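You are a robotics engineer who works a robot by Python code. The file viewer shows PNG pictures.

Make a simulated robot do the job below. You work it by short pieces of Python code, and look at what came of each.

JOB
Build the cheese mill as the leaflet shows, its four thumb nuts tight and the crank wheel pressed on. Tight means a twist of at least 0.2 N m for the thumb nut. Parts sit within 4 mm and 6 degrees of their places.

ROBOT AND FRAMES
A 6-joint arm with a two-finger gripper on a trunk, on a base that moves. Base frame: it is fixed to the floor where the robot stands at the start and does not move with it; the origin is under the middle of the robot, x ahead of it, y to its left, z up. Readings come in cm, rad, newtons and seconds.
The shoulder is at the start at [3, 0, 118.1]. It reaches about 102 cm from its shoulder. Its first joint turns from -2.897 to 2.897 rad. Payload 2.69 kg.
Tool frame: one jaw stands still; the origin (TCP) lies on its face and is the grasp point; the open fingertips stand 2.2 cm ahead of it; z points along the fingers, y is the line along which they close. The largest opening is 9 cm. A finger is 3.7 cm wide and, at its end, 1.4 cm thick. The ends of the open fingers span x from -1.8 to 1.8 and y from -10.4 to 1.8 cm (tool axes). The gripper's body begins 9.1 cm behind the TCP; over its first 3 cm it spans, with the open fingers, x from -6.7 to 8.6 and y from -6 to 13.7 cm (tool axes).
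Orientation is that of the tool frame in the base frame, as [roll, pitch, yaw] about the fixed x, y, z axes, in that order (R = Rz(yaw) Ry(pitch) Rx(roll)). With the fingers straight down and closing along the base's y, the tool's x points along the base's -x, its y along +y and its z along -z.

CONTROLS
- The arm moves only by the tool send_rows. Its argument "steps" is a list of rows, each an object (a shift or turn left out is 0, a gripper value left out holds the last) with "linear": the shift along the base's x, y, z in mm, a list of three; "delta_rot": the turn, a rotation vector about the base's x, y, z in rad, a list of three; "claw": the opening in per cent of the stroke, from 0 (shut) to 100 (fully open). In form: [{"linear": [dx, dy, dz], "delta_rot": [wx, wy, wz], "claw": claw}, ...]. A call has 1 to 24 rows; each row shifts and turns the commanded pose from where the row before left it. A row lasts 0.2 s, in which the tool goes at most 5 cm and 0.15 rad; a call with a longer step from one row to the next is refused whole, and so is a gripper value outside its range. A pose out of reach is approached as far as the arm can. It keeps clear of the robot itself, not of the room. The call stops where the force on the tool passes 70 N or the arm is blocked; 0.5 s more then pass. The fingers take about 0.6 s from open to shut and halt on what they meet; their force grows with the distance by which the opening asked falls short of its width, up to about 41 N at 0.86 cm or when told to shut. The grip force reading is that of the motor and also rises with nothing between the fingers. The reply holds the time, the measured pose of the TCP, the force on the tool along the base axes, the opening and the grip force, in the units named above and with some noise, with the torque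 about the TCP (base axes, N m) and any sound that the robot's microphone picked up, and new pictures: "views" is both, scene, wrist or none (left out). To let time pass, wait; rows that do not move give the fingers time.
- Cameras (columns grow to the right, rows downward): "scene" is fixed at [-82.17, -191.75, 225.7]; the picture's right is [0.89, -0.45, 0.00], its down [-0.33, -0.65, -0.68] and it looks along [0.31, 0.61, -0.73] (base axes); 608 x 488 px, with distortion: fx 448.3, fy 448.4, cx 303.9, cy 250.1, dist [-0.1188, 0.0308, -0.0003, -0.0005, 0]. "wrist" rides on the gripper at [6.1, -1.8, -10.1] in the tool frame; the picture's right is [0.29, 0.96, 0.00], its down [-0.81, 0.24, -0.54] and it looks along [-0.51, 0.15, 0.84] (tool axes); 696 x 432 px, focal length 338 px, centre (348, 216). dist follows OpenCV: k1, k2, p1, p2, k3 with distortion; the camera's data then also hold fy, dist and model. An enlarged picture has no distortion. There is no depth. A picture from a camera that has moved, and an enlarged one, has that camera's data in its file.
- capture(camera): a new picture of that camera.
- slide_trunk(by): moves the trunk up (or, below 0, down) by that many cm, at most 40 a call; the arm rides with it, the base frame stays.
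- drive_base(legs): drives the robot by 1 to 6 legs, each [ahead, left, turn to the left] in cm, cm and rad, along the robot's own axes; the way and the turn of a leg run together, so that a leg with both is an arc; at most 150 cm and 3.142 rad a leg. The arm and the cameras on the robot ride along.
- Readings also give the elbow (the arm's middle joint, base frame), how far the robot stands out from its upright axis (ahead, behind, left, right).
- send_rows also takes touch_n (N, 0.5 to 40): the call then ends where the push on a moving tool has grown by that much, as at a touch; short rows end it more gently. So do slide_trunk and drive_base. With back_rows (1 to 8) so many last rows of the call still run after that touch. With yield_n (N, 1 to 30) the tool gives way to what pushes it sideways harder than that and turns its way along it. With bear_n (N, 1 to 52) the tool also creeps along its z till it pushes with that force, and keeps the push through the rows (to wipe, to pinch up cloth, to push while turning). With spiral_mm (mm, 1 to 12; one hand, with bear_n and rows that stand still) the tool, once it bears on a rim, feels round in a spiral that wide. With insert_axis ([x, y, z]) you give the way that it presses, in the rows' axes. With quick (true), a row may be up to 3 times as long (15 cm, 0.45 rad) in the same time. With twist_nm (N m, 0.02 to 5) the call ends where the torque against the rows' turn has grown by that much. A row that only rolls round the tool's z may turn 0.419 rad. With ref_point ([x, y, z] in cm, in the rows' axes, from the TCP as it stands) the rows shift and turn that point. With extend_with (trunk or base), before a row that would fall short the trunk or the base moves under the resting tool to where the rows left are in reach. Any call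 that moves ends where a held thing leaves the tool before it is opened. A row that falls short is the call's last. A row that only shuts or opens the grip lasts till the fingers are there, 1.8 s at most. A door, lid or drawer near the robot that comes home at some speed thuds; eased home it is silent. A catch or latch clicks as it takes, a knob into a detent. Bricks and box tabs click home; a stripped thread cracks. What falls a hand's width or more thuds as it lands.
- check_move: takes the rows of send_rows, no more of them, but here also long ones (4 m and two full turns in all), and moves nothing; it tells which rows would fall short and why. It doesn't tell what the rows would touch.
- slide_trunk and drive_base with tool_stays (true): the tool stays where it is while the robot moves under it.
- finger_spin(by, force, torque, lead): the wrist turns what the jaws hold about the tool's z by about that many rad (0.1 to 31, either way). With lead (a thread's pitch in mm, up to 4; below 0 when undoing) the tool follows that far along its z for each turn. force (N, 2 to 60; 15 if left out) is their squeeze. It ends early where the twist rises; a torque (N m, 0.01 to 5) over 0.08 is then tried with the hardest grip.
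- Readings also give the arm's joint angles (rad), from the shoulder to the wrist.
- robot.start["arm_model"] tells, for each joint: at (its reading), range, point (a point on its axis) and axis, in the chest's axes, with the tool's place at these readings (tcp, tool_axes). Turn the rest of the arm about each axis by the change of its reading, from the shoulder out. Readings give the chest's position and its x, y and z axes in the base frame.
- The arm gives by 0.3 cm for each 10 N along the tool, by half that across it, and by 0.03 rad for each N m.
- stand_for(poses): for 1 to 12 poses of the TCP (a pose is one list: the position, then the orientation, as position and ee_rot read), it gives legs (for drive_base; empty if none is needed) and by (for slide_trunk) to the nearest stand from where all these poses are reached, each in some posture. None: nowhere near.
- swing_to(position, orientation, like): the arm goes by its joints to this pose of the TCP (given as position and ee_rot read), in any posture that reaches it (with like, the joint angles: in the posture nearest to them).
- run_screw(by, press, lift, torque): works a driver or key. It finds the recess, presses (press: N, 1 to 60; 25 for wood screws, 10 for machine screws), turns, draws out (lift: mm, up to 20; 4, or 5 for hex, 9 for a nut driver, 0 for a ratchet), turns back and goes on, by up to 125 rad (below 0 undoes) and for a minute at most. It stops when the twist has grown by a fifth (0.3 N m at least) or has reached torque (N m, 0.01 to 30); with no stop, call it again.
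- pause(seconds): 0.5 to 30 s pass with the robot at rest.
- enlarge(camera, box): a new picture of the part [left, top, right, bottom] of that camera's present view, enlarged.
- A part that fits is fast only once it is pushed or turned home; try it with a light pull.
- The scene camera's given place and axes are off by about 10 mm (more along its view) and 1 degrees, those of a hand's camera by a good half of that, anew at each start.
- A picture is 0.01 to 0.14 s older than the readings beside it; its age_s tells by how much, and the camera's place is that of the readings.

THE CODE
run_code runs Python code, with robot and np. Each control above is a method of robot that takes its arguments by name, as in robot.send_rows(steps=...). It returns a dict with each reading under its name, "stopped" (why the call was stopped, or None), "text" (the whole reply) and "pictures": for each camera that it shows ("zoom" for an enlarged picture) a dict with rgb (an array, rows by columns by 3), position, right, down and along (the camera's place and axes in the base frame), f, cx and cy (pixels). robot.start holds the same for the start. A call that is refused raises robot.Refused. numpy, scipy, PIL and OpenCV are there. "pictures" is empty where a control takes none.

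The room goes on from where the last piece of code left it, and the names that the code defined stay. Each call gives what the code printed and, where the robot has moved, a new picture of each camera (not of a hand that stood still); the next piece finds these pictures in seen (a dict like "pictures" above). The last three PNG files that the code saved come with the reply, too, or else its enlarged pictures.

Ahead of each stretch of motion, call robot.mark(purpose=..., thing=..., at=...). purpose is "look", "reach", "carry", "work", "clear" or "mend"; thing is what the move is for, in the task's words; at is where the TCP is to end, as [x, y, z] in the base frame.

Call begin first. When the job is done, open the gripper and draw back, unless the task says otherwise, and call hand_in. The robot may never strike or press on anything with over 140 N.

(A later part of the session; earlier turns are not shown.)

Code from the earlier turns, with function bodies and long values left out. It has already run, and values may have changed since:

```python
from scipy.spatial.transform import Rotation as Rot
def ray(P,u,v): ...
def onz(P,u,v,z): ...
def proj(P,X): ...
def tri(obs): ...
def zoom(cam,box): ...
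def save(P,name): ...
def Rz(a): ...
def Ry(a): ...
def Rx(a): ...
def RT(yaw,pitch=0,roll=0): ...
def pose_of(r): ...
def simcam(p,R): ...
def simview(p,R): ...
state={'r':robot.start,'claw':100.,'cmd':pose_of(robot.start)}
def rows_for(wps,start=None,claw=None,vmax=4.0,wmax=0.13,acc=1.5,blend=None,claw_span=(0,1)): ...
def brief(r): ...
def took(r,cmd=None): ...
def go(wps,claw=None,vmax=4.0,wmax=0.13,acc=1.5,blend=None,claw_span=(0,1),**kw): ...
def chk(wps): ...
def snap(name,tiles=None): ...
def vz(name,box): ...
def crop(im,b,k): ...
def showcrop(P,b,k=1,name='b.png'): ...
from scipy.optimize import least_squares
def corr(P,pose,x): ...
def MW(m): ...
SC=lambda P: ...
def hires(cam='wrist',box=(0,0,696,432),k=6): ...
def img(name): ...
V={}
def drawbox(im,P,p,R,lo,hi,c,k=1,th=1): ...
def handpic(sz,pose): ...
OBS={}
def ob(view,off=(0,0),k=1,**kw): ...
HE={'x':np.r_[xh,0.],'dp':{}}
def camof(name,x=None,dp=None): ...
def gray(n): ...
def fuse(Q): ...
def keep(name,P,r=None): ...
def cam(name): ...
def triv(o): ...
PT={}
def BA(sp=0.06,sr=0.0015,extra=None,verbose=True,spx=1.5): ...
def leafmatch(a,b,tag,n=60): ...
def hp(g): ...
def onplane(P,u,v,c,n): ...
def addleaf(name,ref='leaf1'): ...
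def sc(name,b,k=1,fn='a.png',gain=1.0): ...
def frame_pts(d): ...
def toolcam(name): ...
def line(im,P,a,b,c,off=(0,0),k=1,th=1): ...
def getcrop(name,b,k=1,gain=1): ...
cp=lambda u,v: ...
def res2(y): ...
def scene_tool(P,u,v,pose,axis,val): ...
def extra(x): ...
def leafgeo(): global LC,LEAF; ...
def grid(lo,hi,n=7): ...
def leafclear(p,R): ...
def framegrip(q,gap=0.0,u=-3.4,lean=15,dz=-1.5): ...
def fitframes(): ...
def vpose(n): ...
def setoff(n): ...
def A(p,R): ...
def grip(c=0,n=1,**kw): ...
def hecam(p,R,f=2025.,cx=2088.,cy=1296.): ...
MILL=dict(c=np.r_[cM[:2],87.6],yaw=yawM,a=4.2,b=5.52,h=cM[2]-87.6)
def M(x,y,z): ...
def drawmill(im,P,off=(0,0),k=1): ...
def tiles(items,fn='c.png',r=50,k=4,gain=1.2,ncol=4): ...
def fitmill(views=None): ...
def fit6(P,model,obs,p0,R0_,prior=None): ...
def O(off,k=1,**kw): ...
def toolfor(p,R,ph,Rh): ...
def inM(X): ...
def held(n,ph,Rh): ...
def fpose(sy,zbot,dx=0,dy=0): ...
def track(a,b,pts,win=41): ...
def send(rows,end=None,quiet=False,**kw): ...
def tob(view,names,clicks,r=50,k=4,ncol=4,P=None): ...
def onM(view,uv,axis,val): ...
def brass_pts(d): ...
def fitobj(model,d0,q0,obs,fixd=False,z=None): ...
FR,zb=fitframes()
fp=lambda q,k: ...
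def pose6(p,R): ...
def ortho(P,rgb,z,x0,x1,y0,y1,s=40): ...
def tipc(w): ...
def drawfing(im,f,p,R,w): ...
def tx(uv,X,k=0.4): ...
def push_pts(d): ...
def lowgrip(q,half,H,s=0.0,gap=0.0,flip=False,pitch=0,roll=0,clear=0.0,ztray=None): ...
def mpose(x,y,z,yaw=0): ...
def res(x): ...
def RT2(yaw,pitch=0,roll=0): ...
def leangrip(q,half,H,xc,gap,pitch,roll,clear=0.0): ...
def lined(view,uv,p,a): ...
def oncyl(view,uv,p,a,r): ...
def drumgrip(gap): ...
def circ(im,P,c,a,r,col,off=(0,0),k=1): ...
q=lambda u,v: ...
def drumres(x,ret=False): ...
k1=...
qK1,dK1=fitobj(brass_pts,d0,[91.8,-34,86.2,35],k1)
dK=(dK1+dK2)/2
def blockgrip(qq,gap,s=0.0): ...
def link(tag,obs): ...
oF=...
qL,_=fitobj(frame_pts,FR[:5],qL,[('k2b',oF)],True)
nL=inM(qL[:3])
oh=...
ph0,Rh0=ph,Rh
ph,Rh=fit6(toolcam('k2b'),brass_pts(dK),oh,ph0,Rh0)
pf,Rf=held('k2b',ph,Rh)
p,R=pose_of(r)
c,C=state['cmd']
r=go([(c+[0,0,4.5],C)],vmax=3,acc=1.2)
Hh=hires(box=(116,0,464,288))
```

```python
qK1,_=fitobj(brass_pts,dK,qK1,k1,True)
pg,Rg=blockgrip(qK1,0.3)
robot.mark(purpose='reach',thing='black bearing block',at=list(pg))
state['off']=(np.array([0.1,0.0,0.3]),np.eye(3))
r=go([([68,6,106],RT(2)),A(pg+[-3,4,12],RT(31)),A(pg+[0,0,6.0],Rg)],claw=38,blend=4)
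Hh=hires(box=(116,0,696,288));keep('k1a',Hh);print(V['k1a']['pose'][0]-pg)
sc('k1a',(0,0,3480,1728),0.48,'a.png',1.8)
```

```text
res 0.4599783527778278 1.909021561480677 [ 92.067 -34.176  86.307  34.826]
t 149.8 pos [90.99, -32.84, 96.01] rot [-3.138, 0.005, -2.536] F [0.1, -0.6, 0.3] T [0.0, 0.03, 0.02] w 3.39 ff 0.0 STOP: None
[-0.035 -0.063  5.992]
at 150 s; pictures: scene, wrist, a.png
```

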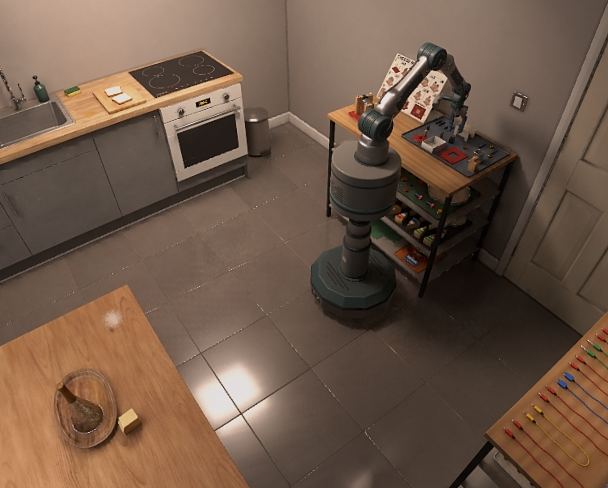

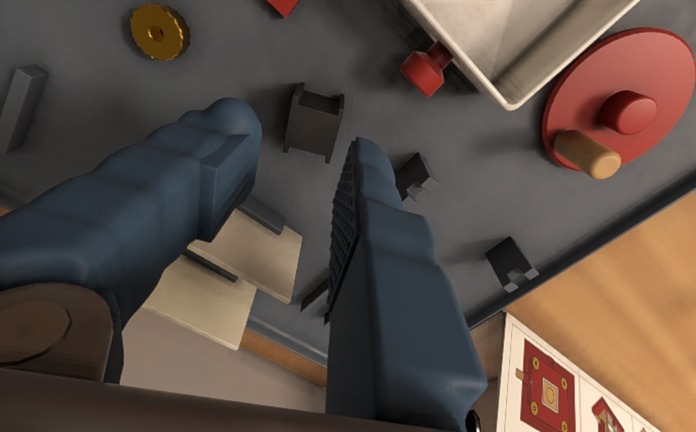

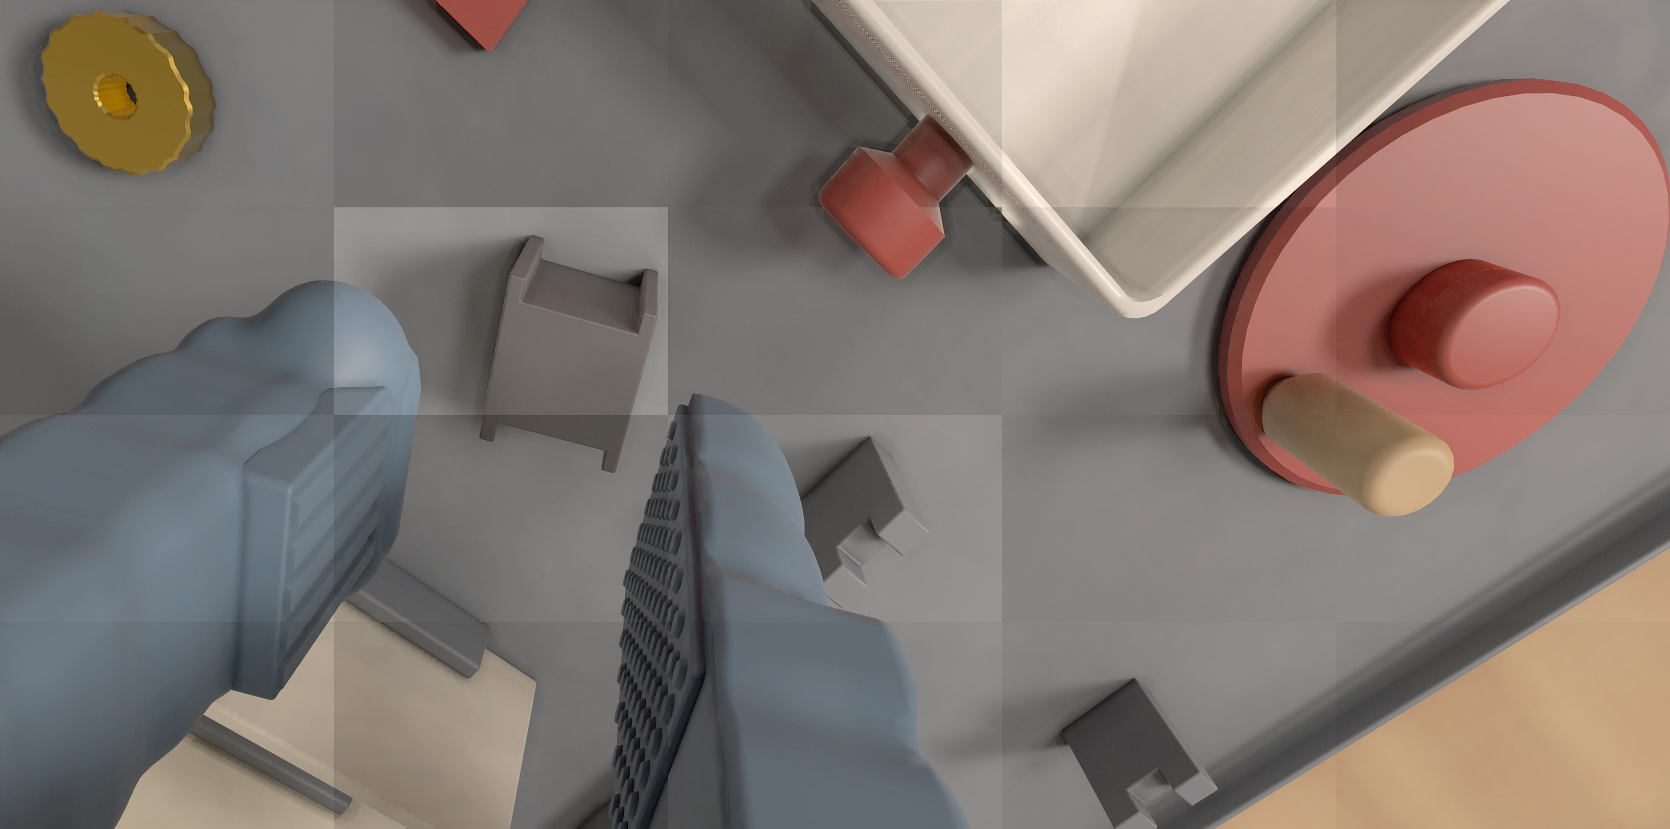

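```python
k1.append(('k1a',O((0,0),0.48,fr=(510,275),fl=(657,315),br=(479,438),bl=(614,473),frk=(521,301),flk=(639,333),brk=(497,422),blk=(606,450),fr0=(531,235),fl0=(658,271))))
link('K1',k1);ob('k1a',k=0.48,n1=(115,96),lc2=(488,52),han=(1410,478))
BA(extra=extra,verbose=False);fitmill();print(HE['x'],HE['dp']['k1a'])
qK1,_=fitobj(brass_pts,dK,qK1,k1,True);setoff('k1a')
pg1,Rg=blockgrip(qK1,0.3);pg0,_=blockgrip(qK1,0.05)
r=go([A(pg1+[0,0,0.8],Rg),A(pg0,Rg)],vmax=2,acc=0.8,blend=0.6)
r=grip(0);assert 2.5<r['grip_width']<2.8
Rh=Rg.T@Rz(qK1[3]);ph=Rg.T@(qK1[:3]-pg0)+[0,0.06,0.08]
c,C=state['cmd'];state['off']=(np.array([0.12,0.1,0.25]),np.eye(3))
robot.mark(purpose='carry',thing='black bearing block',at=list(mpose(0,-MILL['b'],8.0,180)[0]))
hv=mpose(0.0,-5.57,12.3,180)
wps=[(c+[0,0,7],C),(c+[-6,6,15],RT(65)),(hv[0]+[1,-3,3.5],RT(168)),hv];chk(wps)
r=go(wps,acc=1.0,blend=3,wmax=0.145)
Hh=hires(box=(0,0,464,288));keep('k1b',Hh)
sc('k1b',(1296,0,2496,1728),0.9,'a.png',1.7)
```

```text
mill [62.709  9.53  87.72  -4.28   4.201  5.502 12.921] 0.913282792740219
[-0.01  -0.005  0.013  0.138  0.264 -1.184 -0.001] [ 0.036  0.    -0.012 -0.    -0.    -0.   ]
res 0.6507278457379424 3.5250250770471907 [ 92.058 -34.177  86.311  34.914]
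cmd-actual [0.099 0.062 0.321] [0.001 0.006 0.002]
t 151.4 pos [91.26, -33.05, 89.9] rot [3.138, -0.002, -2.527] F [0.5, 0.1, 1.0] T [-0.01, -0.02, 0.05] w 3.39 ff 0.0 STOP: None
t 152.2 pos [91.3, -33.07, 89.92] rot [3.138, -0.004, -2.527] F [0.9, 0.0, 0.1] T [-0.03, 0.0, -0.01] w 2.62 ff 40.7 STOP: None
every row is in reach
t 157.9 pos [62.33, 2.69, 103.72] rot [3.138, 0.003, -0.073] F [0.2, 0.7, -0.5] T [0.03, 0.0, 0.01] w 2.62 ff 41.1 STOP: None
at 158 s; pictures: scene, wrist, a.png
```

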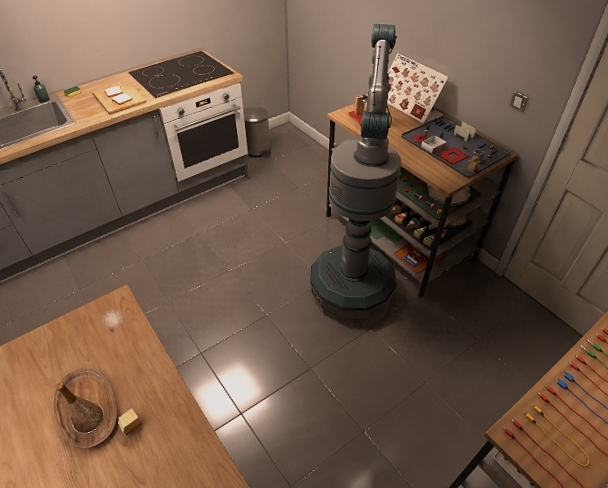

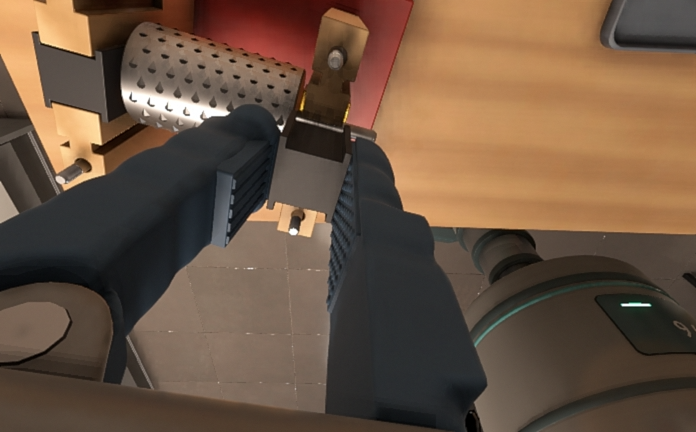

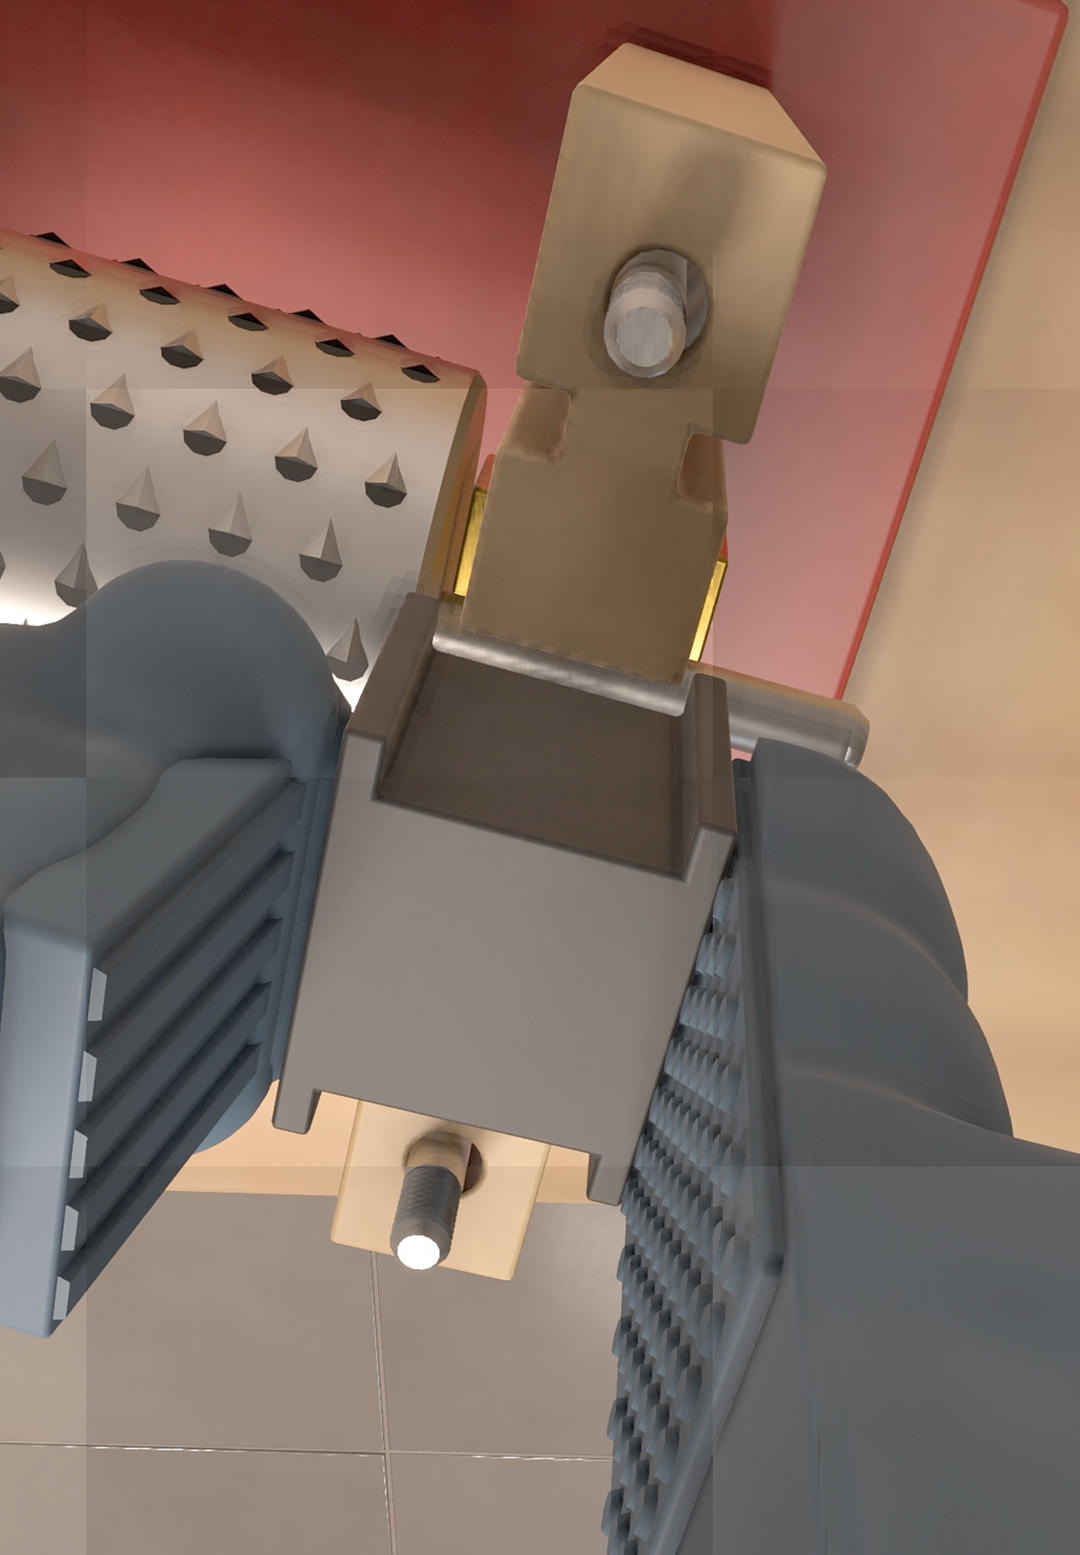

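```python
off=(1296,0);k=0.9
ob('k1b',off,k,tBR=(643,337),tFR=(418,1251))
BA(extra=extra,verbose=False)
print(HE['dp']['k1b'])
oF=O(off,k,fr=(575,84),fl=(827,167),nfr=(463,627),nfl=(683,686),br=(330,1241),bl=(512,1282),dfr=(627,42),dfl=(769,88))
qR,_=fitobj(frame_pts,FR[:5],np.r_[M(0,-5.56,11.38),MILL['yaw']+180],[('k1b',oF)],fixd=True)
print(inM(qR[:3]),qR[3]-180-MILL['yaw'])
oh=O(off,k,fr=(346,729),fri=(385,740),frk=(377,796),flk=(682,877),fli=(699,825),fl=(737,834),br=(271,1127),bri=(306,1135),brk=(318,1089),blk=(595,1154),bli=(586,1198),bl=(620,1207),fr0=(408,591),fl0=(725,680))
ph2,Rh2=fit6(toolcam('k1b'),brass_pts(dK),oh,ph,Rh)
print(ph2,Rot.from_matrix(Rh2@Rh.T).as_rotvec(degrees=True))
p_,R_=held('k1b',ph2,Rh2);print(inM(p_),Rot.from_matrix(Rz(MILL['yaw']+180).T@R_).as_rotvec(degrees=True))
setoff('k1b')
sc('k1b',(1296,0,2500,1700),0.8)
```

```text
[-0.017  0.01   0.007  0.     0.     0.   ]
res 1.400067873722082 3.5061542554531853 [ 62.324   3.949  99.175 175.81 ]
[ 0.033 -5.594 11.455] 0.09025150661071546
fit 0.9102189208848708 3.451192355377316
[ 0.082 -1.311  3.601] [ 0.499 -0.087  0.244]
[ 0.177 -5.504 12.349] [-0.342 -0.273 -0.126]
cmd-actual [0.004 0.015 0.237] [ 0.002 -0.003 -0.002]
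at 158 s; pictures: a.png
```

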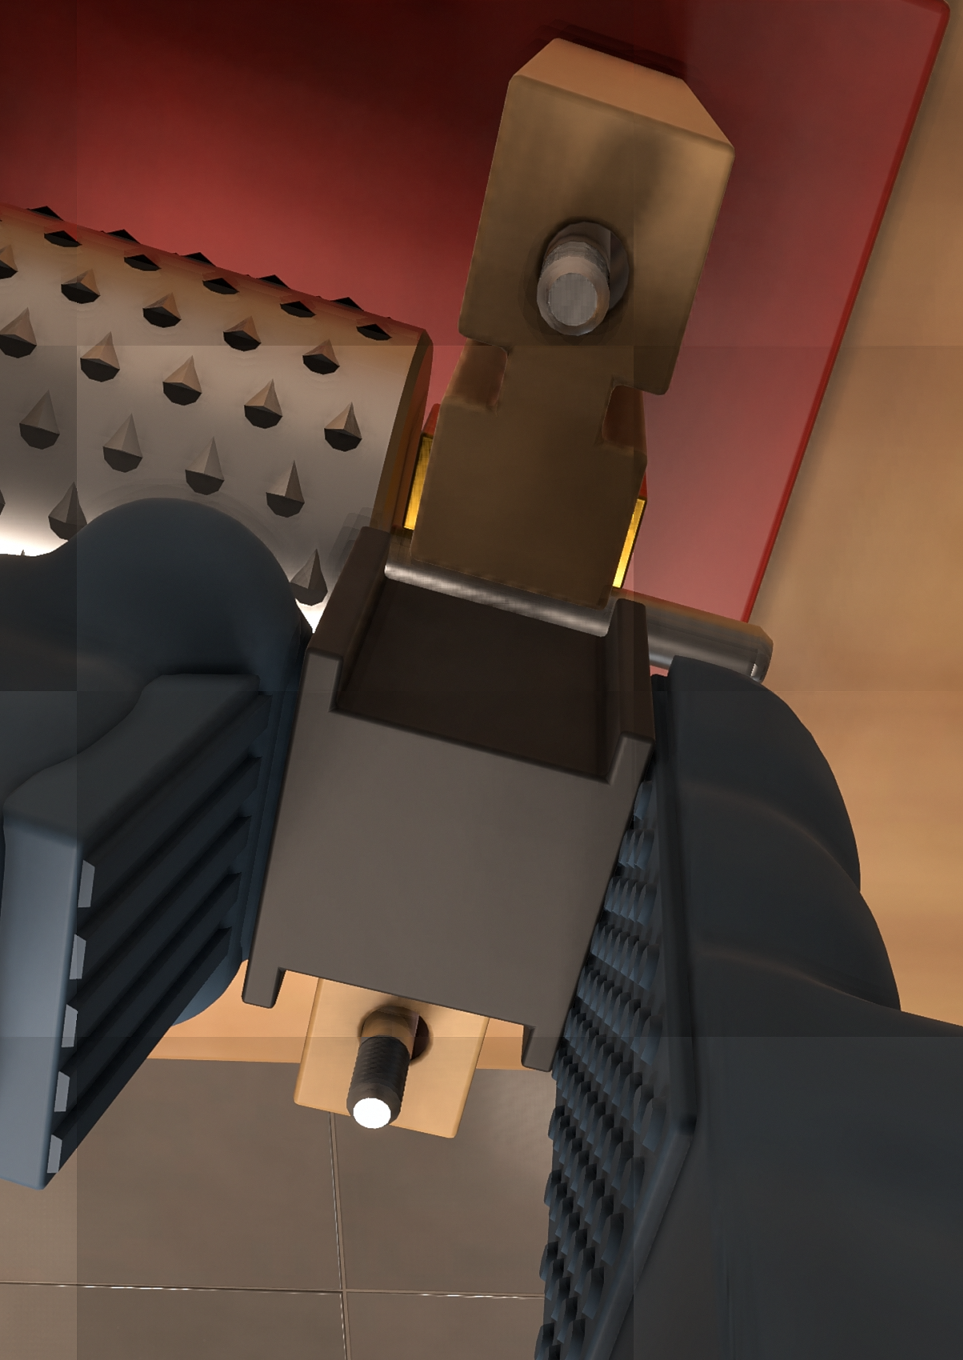

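```python
ph,Rh=ph2,Rh2
x,y=0.033,-5.594
tp=mpose(x,y,8.4,180)[0]
robot.mark(purpose='carry',thing='black block',at=[float(a) for a in tp])
r=go([mpose(x,y,11.8,180),mpose(x,y,7.8,180)],vmax=0.5,acc=0.2,blend=0.1,touch_n=3.5)
p,R=pose_of(r);print(inM(p+R@ph))
keep('k1c',hires('wrist',(116,0,464,288)));sc('k1c',(600,0,1800,1700),0.7)
```

```text
t 160.5 pos [61.95, 2.66, 100.14] rot [3.14, 0.001, -0.073] F [0.8, 0.6, 1.6] T [0.06, -0.05, -0.04] w 2.62 ff 40.8 STOP: stopped in row 11: the force on the tool changed by as much as was asked; the commanded pose now lies on the row's line, as far along as the tool got
[-0.167 -5.602  8.817]
at 161 s; pictures: scene, wrist, a.png
```

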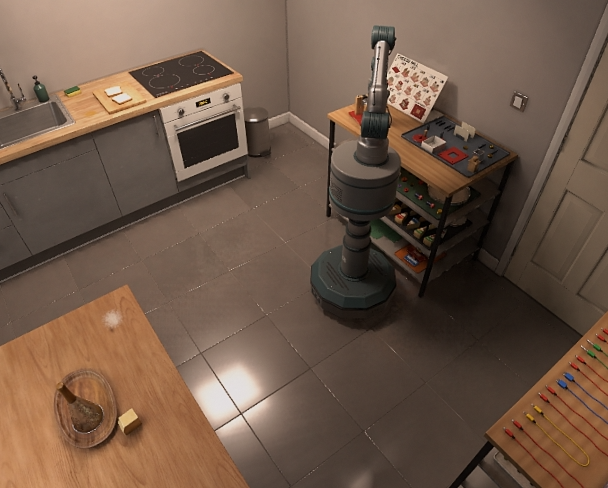

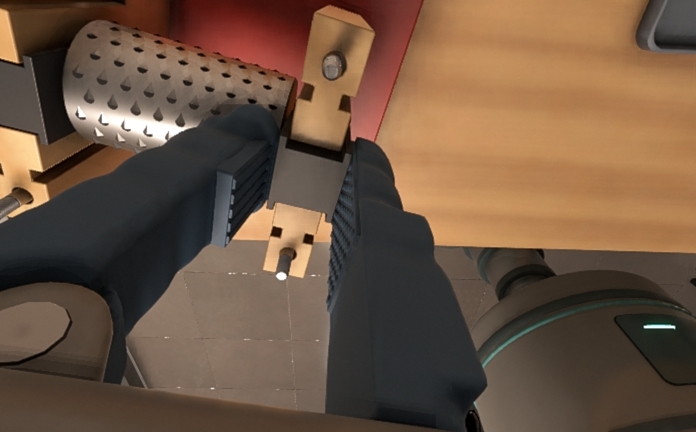

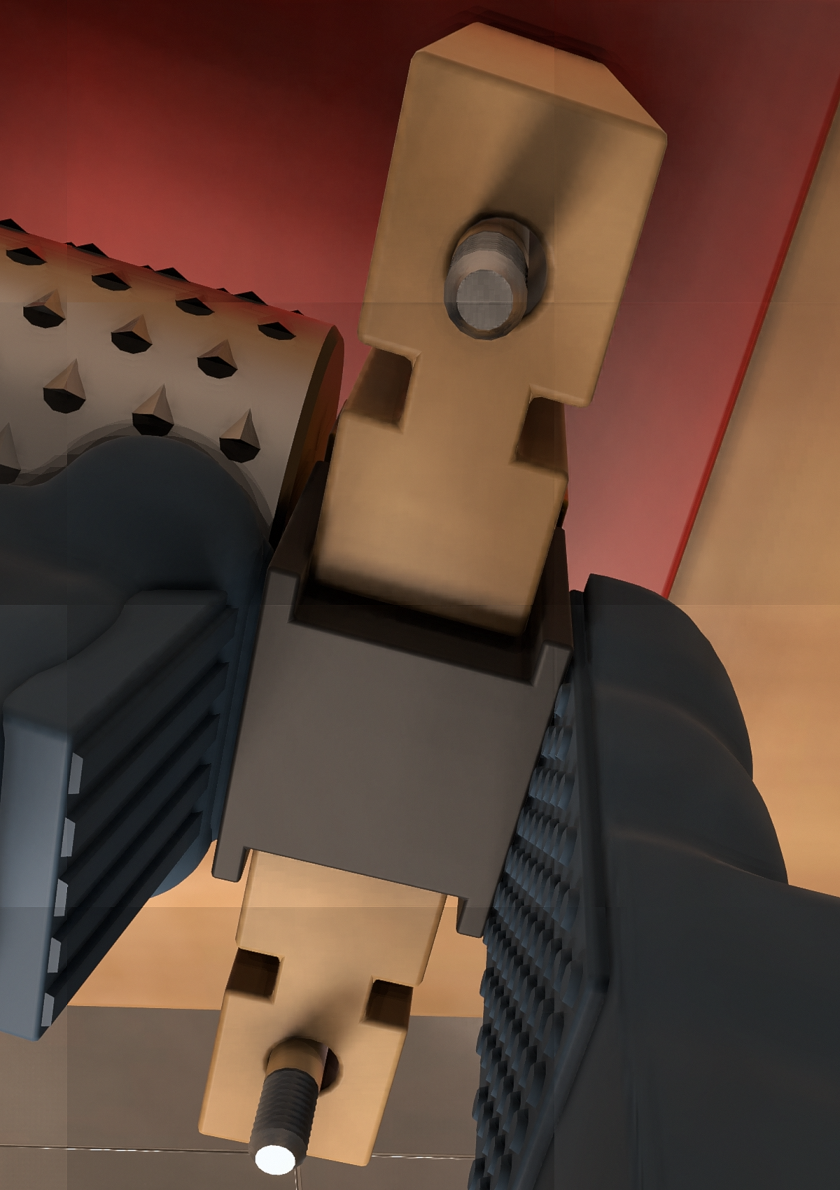

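```python
for vn in ['k2a','f4','b1a','tray1']:
    P=camof(vn);print(vn,img(vn).shape,[proj(P,PT[n])[0].round() for n in ('pA1','pA2','pB1','pB2')],P['position'])
print({n:(PT[n],list(OBS[n])) for n in ('pA1','pA2','pB1','pB2')})
print(list(V.keys()))
```

```text
k2a (1296, 3480, 3) [array([1657.,  742.]), array([3106.,  110.]), array([1886., 1353.]), array([3097.,  917.])] [ 96.082 -38.342 107.557]
f4 (1728, 4176, 3) [array([217., 303.]), array([1335.,  597.]), array([435., 845.]), array([1334., 1051.])] [ 87.133 -24.286 110.448]
b1a (1728, 2784, 3) [array([2542.,  905.]), array([3095., 1379.]), array([1802., 1242.]), array([2428., 1548.])] [ 99.296 -49.361 101.062]
tray1 (2592, 4176, 3) [array([1612., 1035.]), array([1995., 1191.]), array([1538., 1192.]), array([1896., 1328.])] [ 68.835 -45.59  127.518]
{'pA1': (array([101.165, -37.502,  92.804]), ['tray1', 'wa', 'b1a', 'k2a']), 'pA2': (array([ 99.48 , -27.862,  92.785]), ['tray1', 'f1', 'k2a']), 'pB1': (array([107.081, -36.515,  92.826]), ['tray1', 'wa', 'b1a']), 'pB2': (array([105.313, -26.908,  92.876]), ['tray1', 'f1', 'b1a', 'k2a'])}
['leaf1', 'tray1', 'wa', 'wb', 'wc', 'w0', 'tray2', 'f1', 'f2', 'f3', 'm1', 'm2', 'm3', 'm4', 'm5', 'm6', 'f4', 'm7', 'm8', 't3', 'b2a', 'b2b', 'b2c', 'b2d', 'b1a', 'b1b', 'b1c', 'b1d', 'm9', 'd1', 'd2', 'd3', 'd4', 'm10', 'k2a', 'k2b', 'k2c', 'k1a', 'k1b', 'k1c']
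at 161 s; pictures: none, as the robot has not moved
```

```python
sc('k2a',(1400,0,3400,1296),0.7,'a.png')
sc('tray1',(1400,850,2200,1450),1.7,'b.png')
sc('b1a',(1500,500,2784,1728),0.9,'c.png')
```

```text
at 161 s; pictures: a.png, b.png, c.png
```

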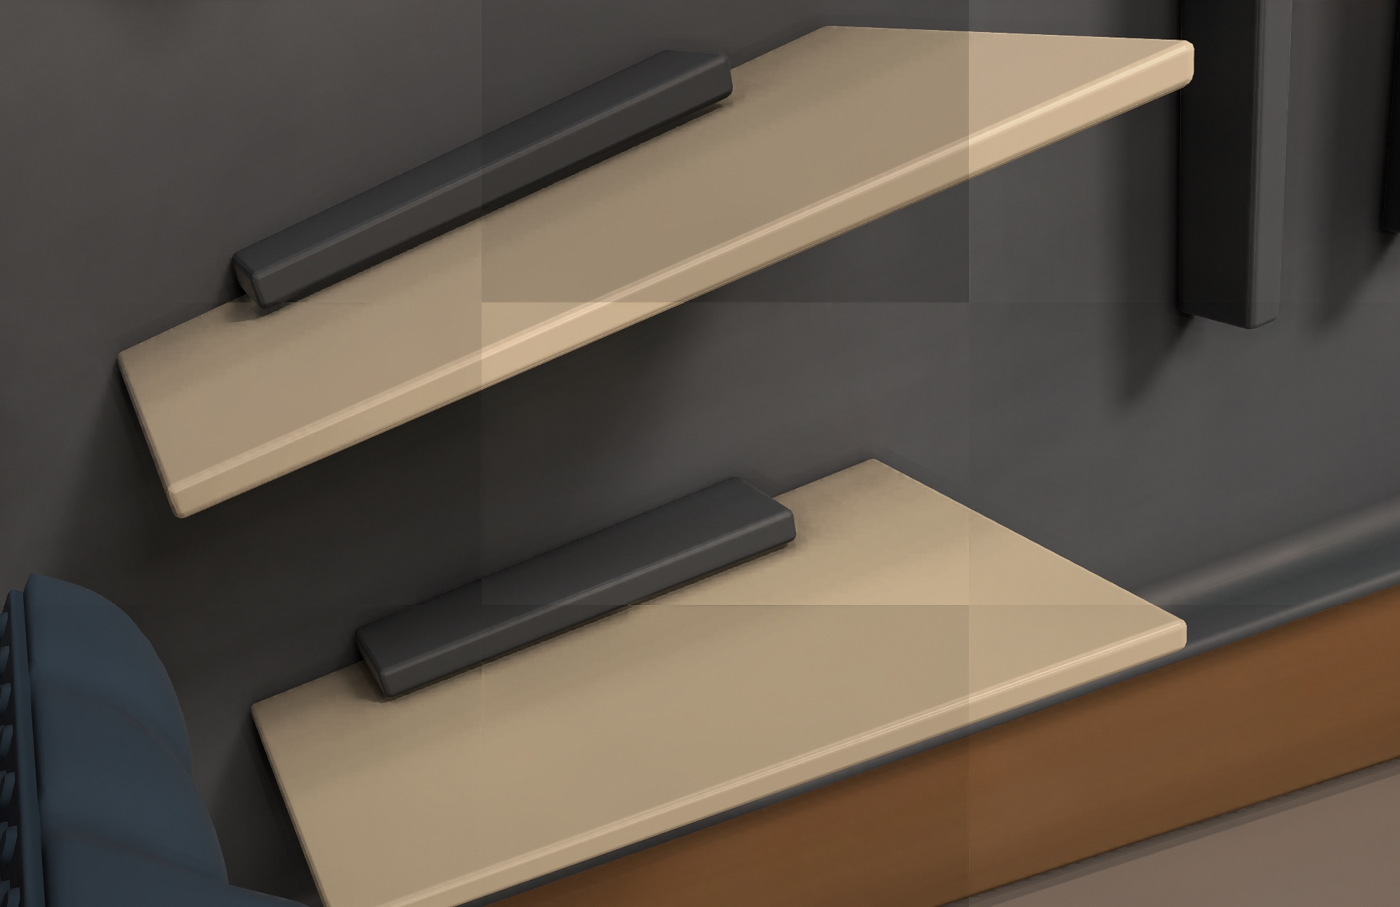

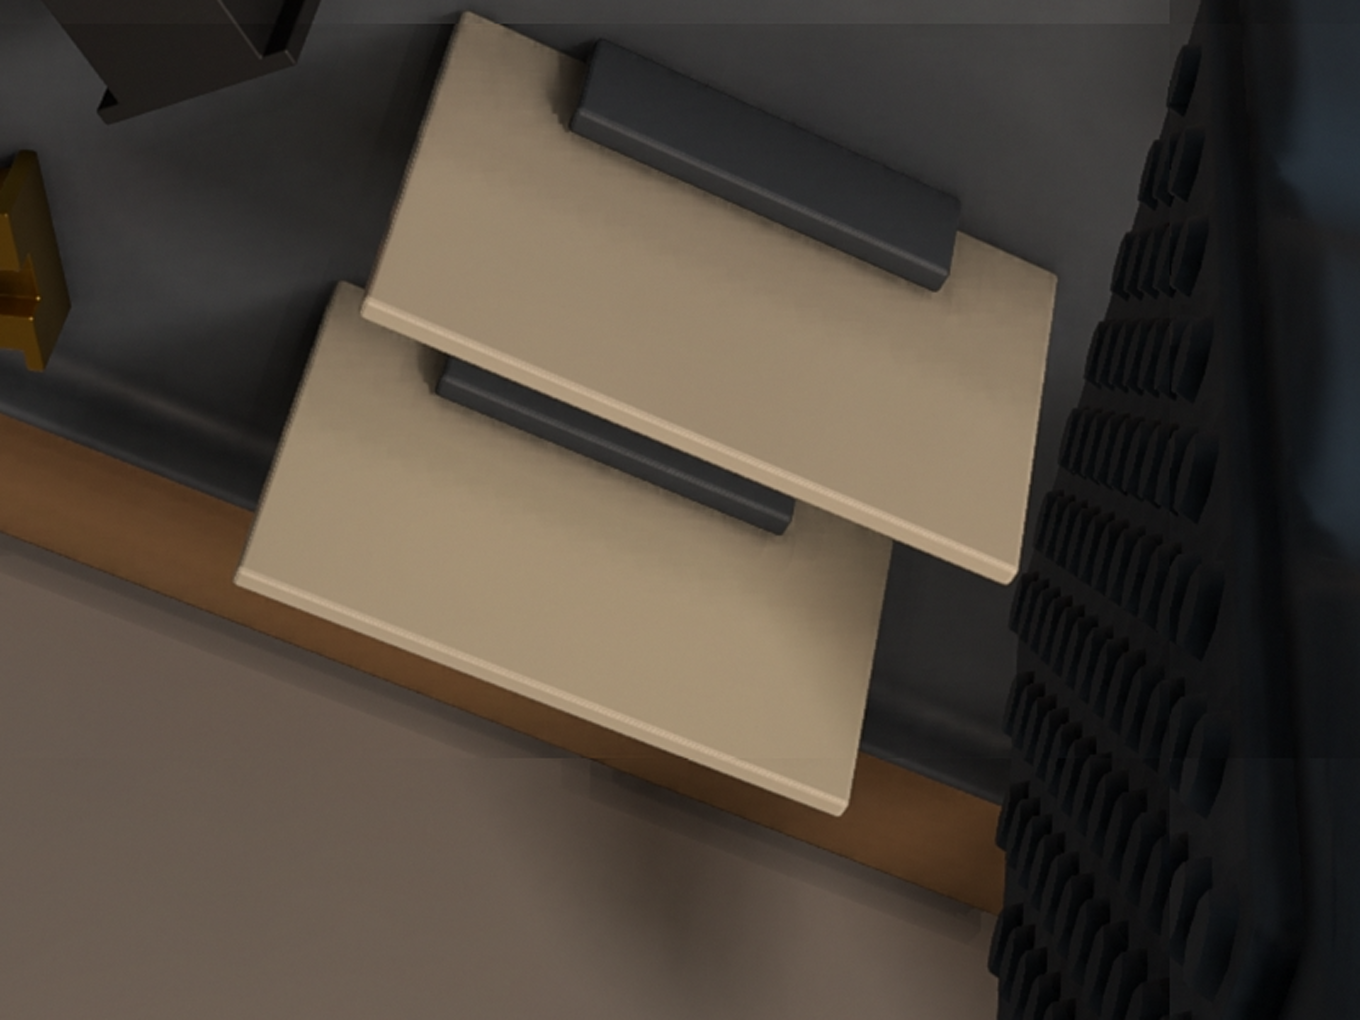

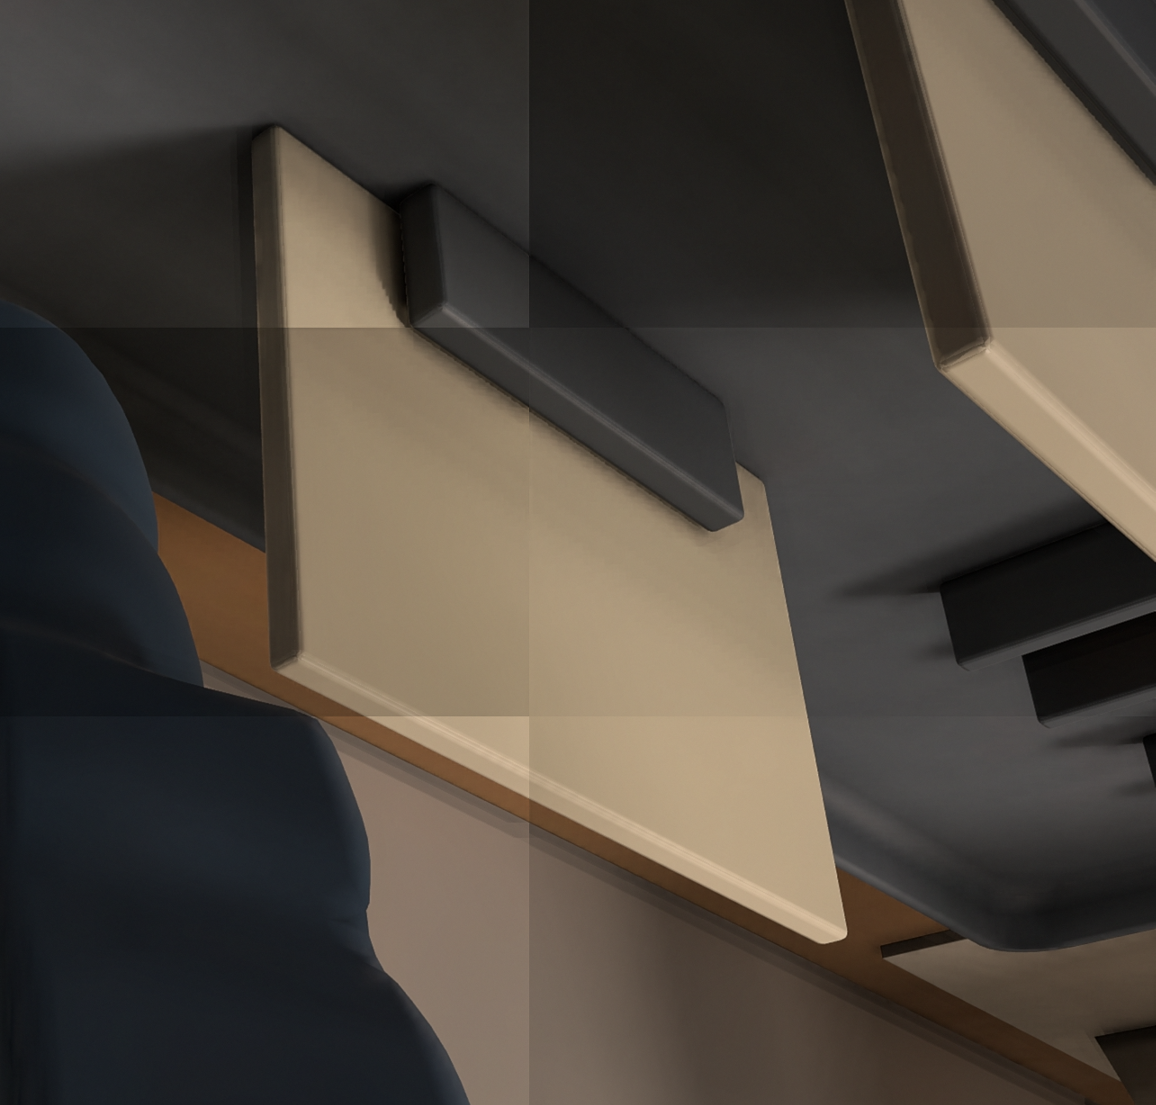

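```python
def panel_pts(d):
    L,T,H=d
    return {a+b+c:(sx*L/2,sy*T/2,-H*(a=='b')) for a in 'tb' for b,sx in (('1',-1),('2',1)) for c,sy in (('n',1),('f',-1))}
oPA=[('k2a',O((1400,0),0.7,t1n=(165,487),t1f=(179,521),t2n=(1194,38),t2f=(1195,81),b1n=(117,355),b2n=(826,25))),
 ('tray1',O((1400,850),1.7,t1n=(365,296),t1f=(359,315),t2n=(1019,567),t2f=(1012,586),b1n=(465,10),b2n=(1058,275))),
 ('b1a',O((1500,500),0.9,t1n=(990,343),t1f=(938,370)))]
oPB=[('k2a',O((1400,0),0.7,t2n=(1186,618),t2f=(1188,645),b1n=(250,706),b2n=(873,457))),
 ('tray1',O((1400,850),1.7,t1n=(238,567),t1f=(233,583),t2n=(848,801),t2f=(843,818),b1n=(338,281))),
 ('b1a',O((1500,500),0.9,t1n=(300,654),t1f=(270,667),t2n=(849,937),t2f=(825,946),b1n=(277,123),b1f=(251,135),b2n=(765,483)))]
def fitgen(model,d0,p0,R0_,obs,fixd=False):
    def res(x):
        m=model(d0 if fixd else x[6:]);out=[];R=R0_@Rot.from_rotvec(x[3:6]).as_matrix()
        for vn,o in obs:
            P=camof(vn)
            for k,uv in o.items(): out+=list((proj(P,x[:3]+R@np.array(m[k]))[0]-uv)*2025/P['f'])
        return out
    s=least_squares(res,np.r_[p0,0,0,0,[] if fixd else d0],loss='soft_l1',f_scale=2);print('res',np.abs(s.fun).mean(),np.abs(s.fun).max(),s.x[:3],np.degrees(s.x[3:6]),s.x[6:])
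    return s.x[:3],R0_@Rot.from_rotvec(s.x[3:6]).as_matrix(),(np.array(d0) if fixd else s.x[6:])
pA,RA,dA=fitgen(panel_pts,[9.8,.4,6.5],[100.1,-32.7,92.8],Rz(100),oPA)
pB,RB,dB_=fitgen(panel_pts,[9.8,.4,6.5],[106,-31.7,92.8],Rz(100),oPB)
for tag,o in (('PA',oPA),('PB',oPB)): link(tag,o)
BA(extra=extra,verbose=False)
pA,RA,dA=fitgen(panel_pts,[9.8,.4,6.5],[100.1,-32.7,92.8],Rz(100),oPA)
pB,RB,dB_=fitgen(panel_pts,[9.8,.4,6.5],[106,-31.7,92.8],Rz(100),oPB)
```

```text
res 1.008565525737151 4.2604236439723415 [100.155 -32.741  92.848] [-0.284 -0.034 -0.152] [9.762 0.365 6.557]
res 1.8349870437650608 5.964622432469342 [106.079 -31.734  92.838] [-0.237 -0.089 -0.236] [9.796 0.34  6.555]
res 0.9563716632669779 2.7580116555032395 [100.184 -32.729  92.837] [-0.284 -0.057 -0.374] [9.786 0.366 6.561]
res 1.1468242810584561 5.2946935748905615 [106.084 -31.742  92.838] [-0.279 -0.101 -0.373] [9.801 0.335 6.546]
at 161 s; pictures: none, as the robot has not moved
```

```python
dPn=np.array([9.795,0.35,6.555])
yA=99.63
def panelgrip(pc,yaw,gap,dz=-0.5):
    R=RT(yaw);return pc+R[:,1]*(dPn[1]/2+gap)+[0,0,dz],R
c,C=state['cmd']
g=panelgrip(pA,yA,0.35,3.7)
wps=[(c+[0,0,5.6],C),(np.r_[g[0][:2]+[-6,3],104.5],g[1]),A(g[0]+[0,0,2.5],g[1]),A(*g)]
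rows,_=rows_for(wps);p,R=c.copy(),C.copy();cl=[]
for w in rows:
    p=p+np.array(w['linear'])/10;R=Rot.from_rotvec(w['delta_rot']).as_matrix()@R;cl.append(leafclear(p,R))
print(len(rows),min(cl));chk(wps)
if min(cl)>2:
    robot.mark(purpose='clear',thing='black block',at=[float(a) for a in c+[0,0,5]])
    send([{'linear':[0,0,1.5],'claw':37.},{'linear':[float(a) for a in C[:,1]*2.5]}])
    c,C=state['cmd'];wps[0]=(c+[0,0,6.2],C)
    robot.mark(purpose='reach',thing='panel',at=[float(a) for a in g[0]])
    r=go(wps,claw=22,claw_span=(0.3,0.7),blend=3.0)
    keep('pa1',hires('wrist',(116,0,580,360)));sc('pa1',(0,0,2784,2160),0.5)
```

```text
18 15.47585394453188
every row is in reach
t 161.6 pos [61.98, 2.28, 100.1] rot [3.135, -0.005, -0.073] F [-0.5, 0.1, -0.7] T [0.0, 0.02, 0.01] w 3.28 ff 0.1 STOP: None
t 166.1 pos [99.46, -32.92, 96.55] rot [-3.141, 0.006, -1.407] F [0.7, -0.4, 0.6] T [-0.01, 0.01, 0.02] w 2.01 ff 0.1 STOP: None
at 166 s; pictures: scene, wrist, a.png
```

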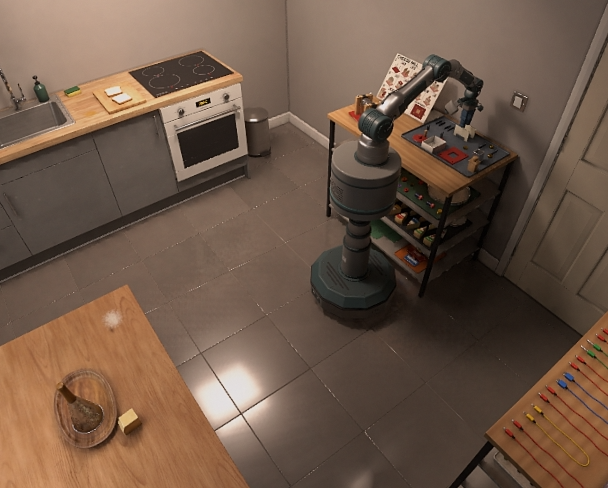

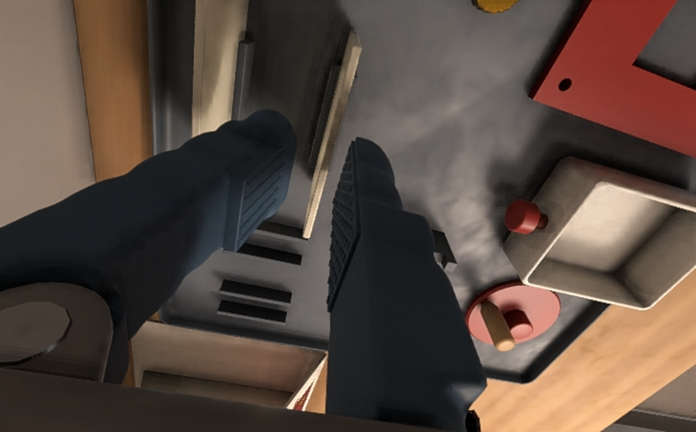

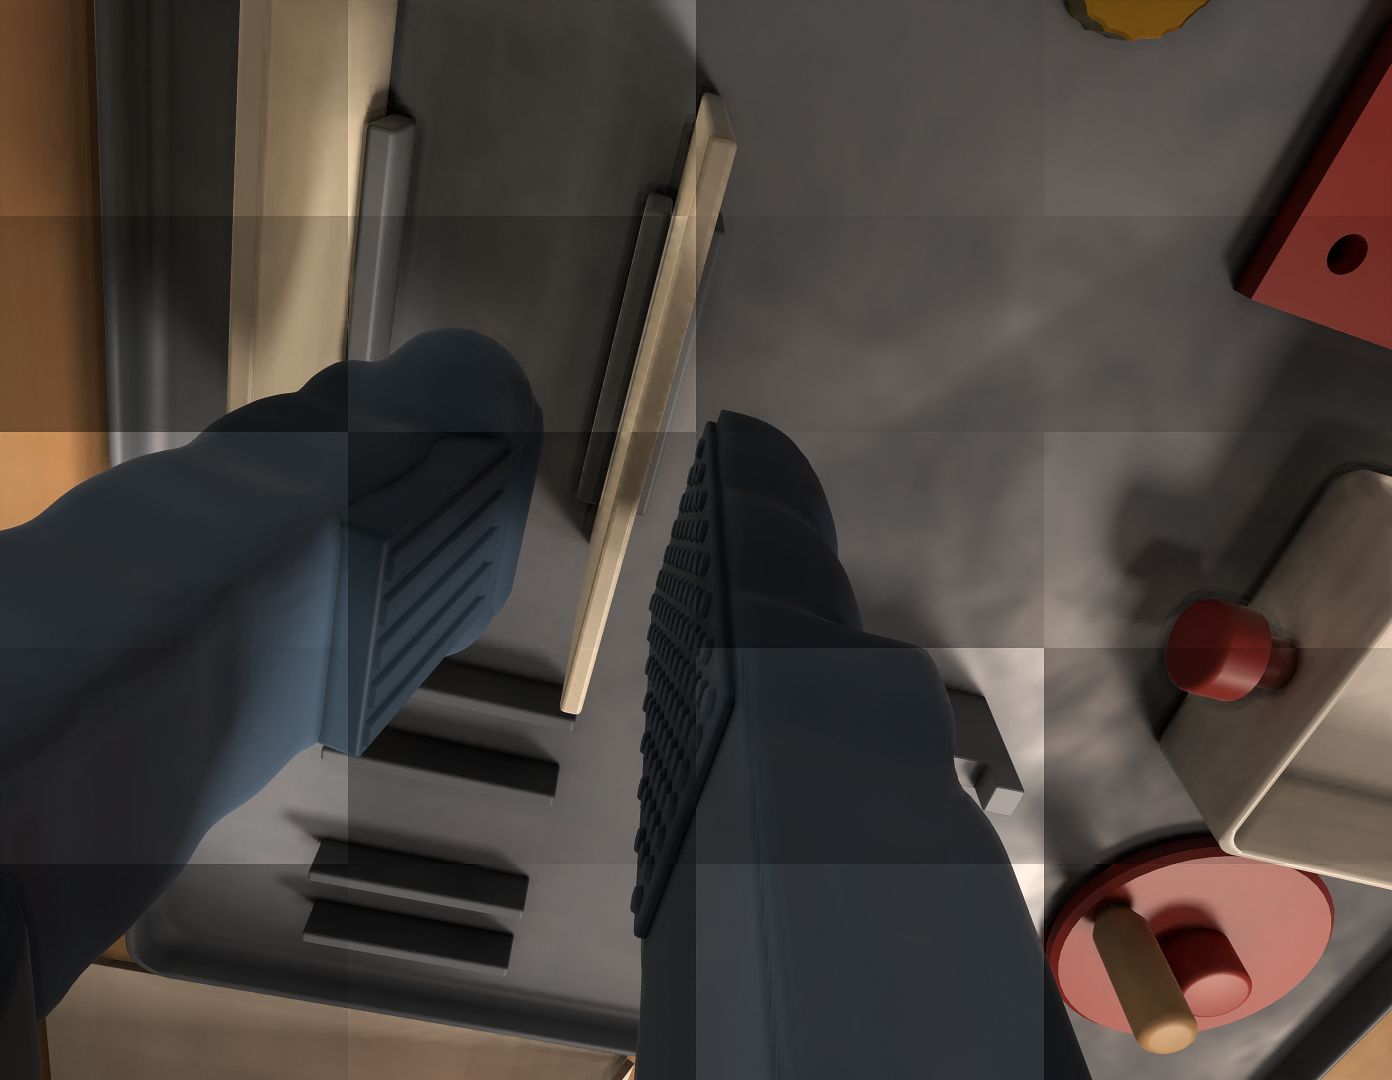

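```python
keep('pa1',hires('wrist'))
P=camof('pa1');m=panel_pts(dPn)
nm=['t1n','t1f','t2n','t2f','b1n','b1f']
uvs=[proj(P,pA+RA@np.array(m[n]))[0] for n in nm]
tiles([('pa1',u) for u in uvs]+[('pa1',proj(P,PT['h2'])[0]),('pa1',proj(P,PT['han'])[0])],r=50,k=4)
sc('pa1',(2700,0,4176,2200),0.65,'a.png',1.3)
```

```text
at 166 s; pictures: c.png, a.png
```

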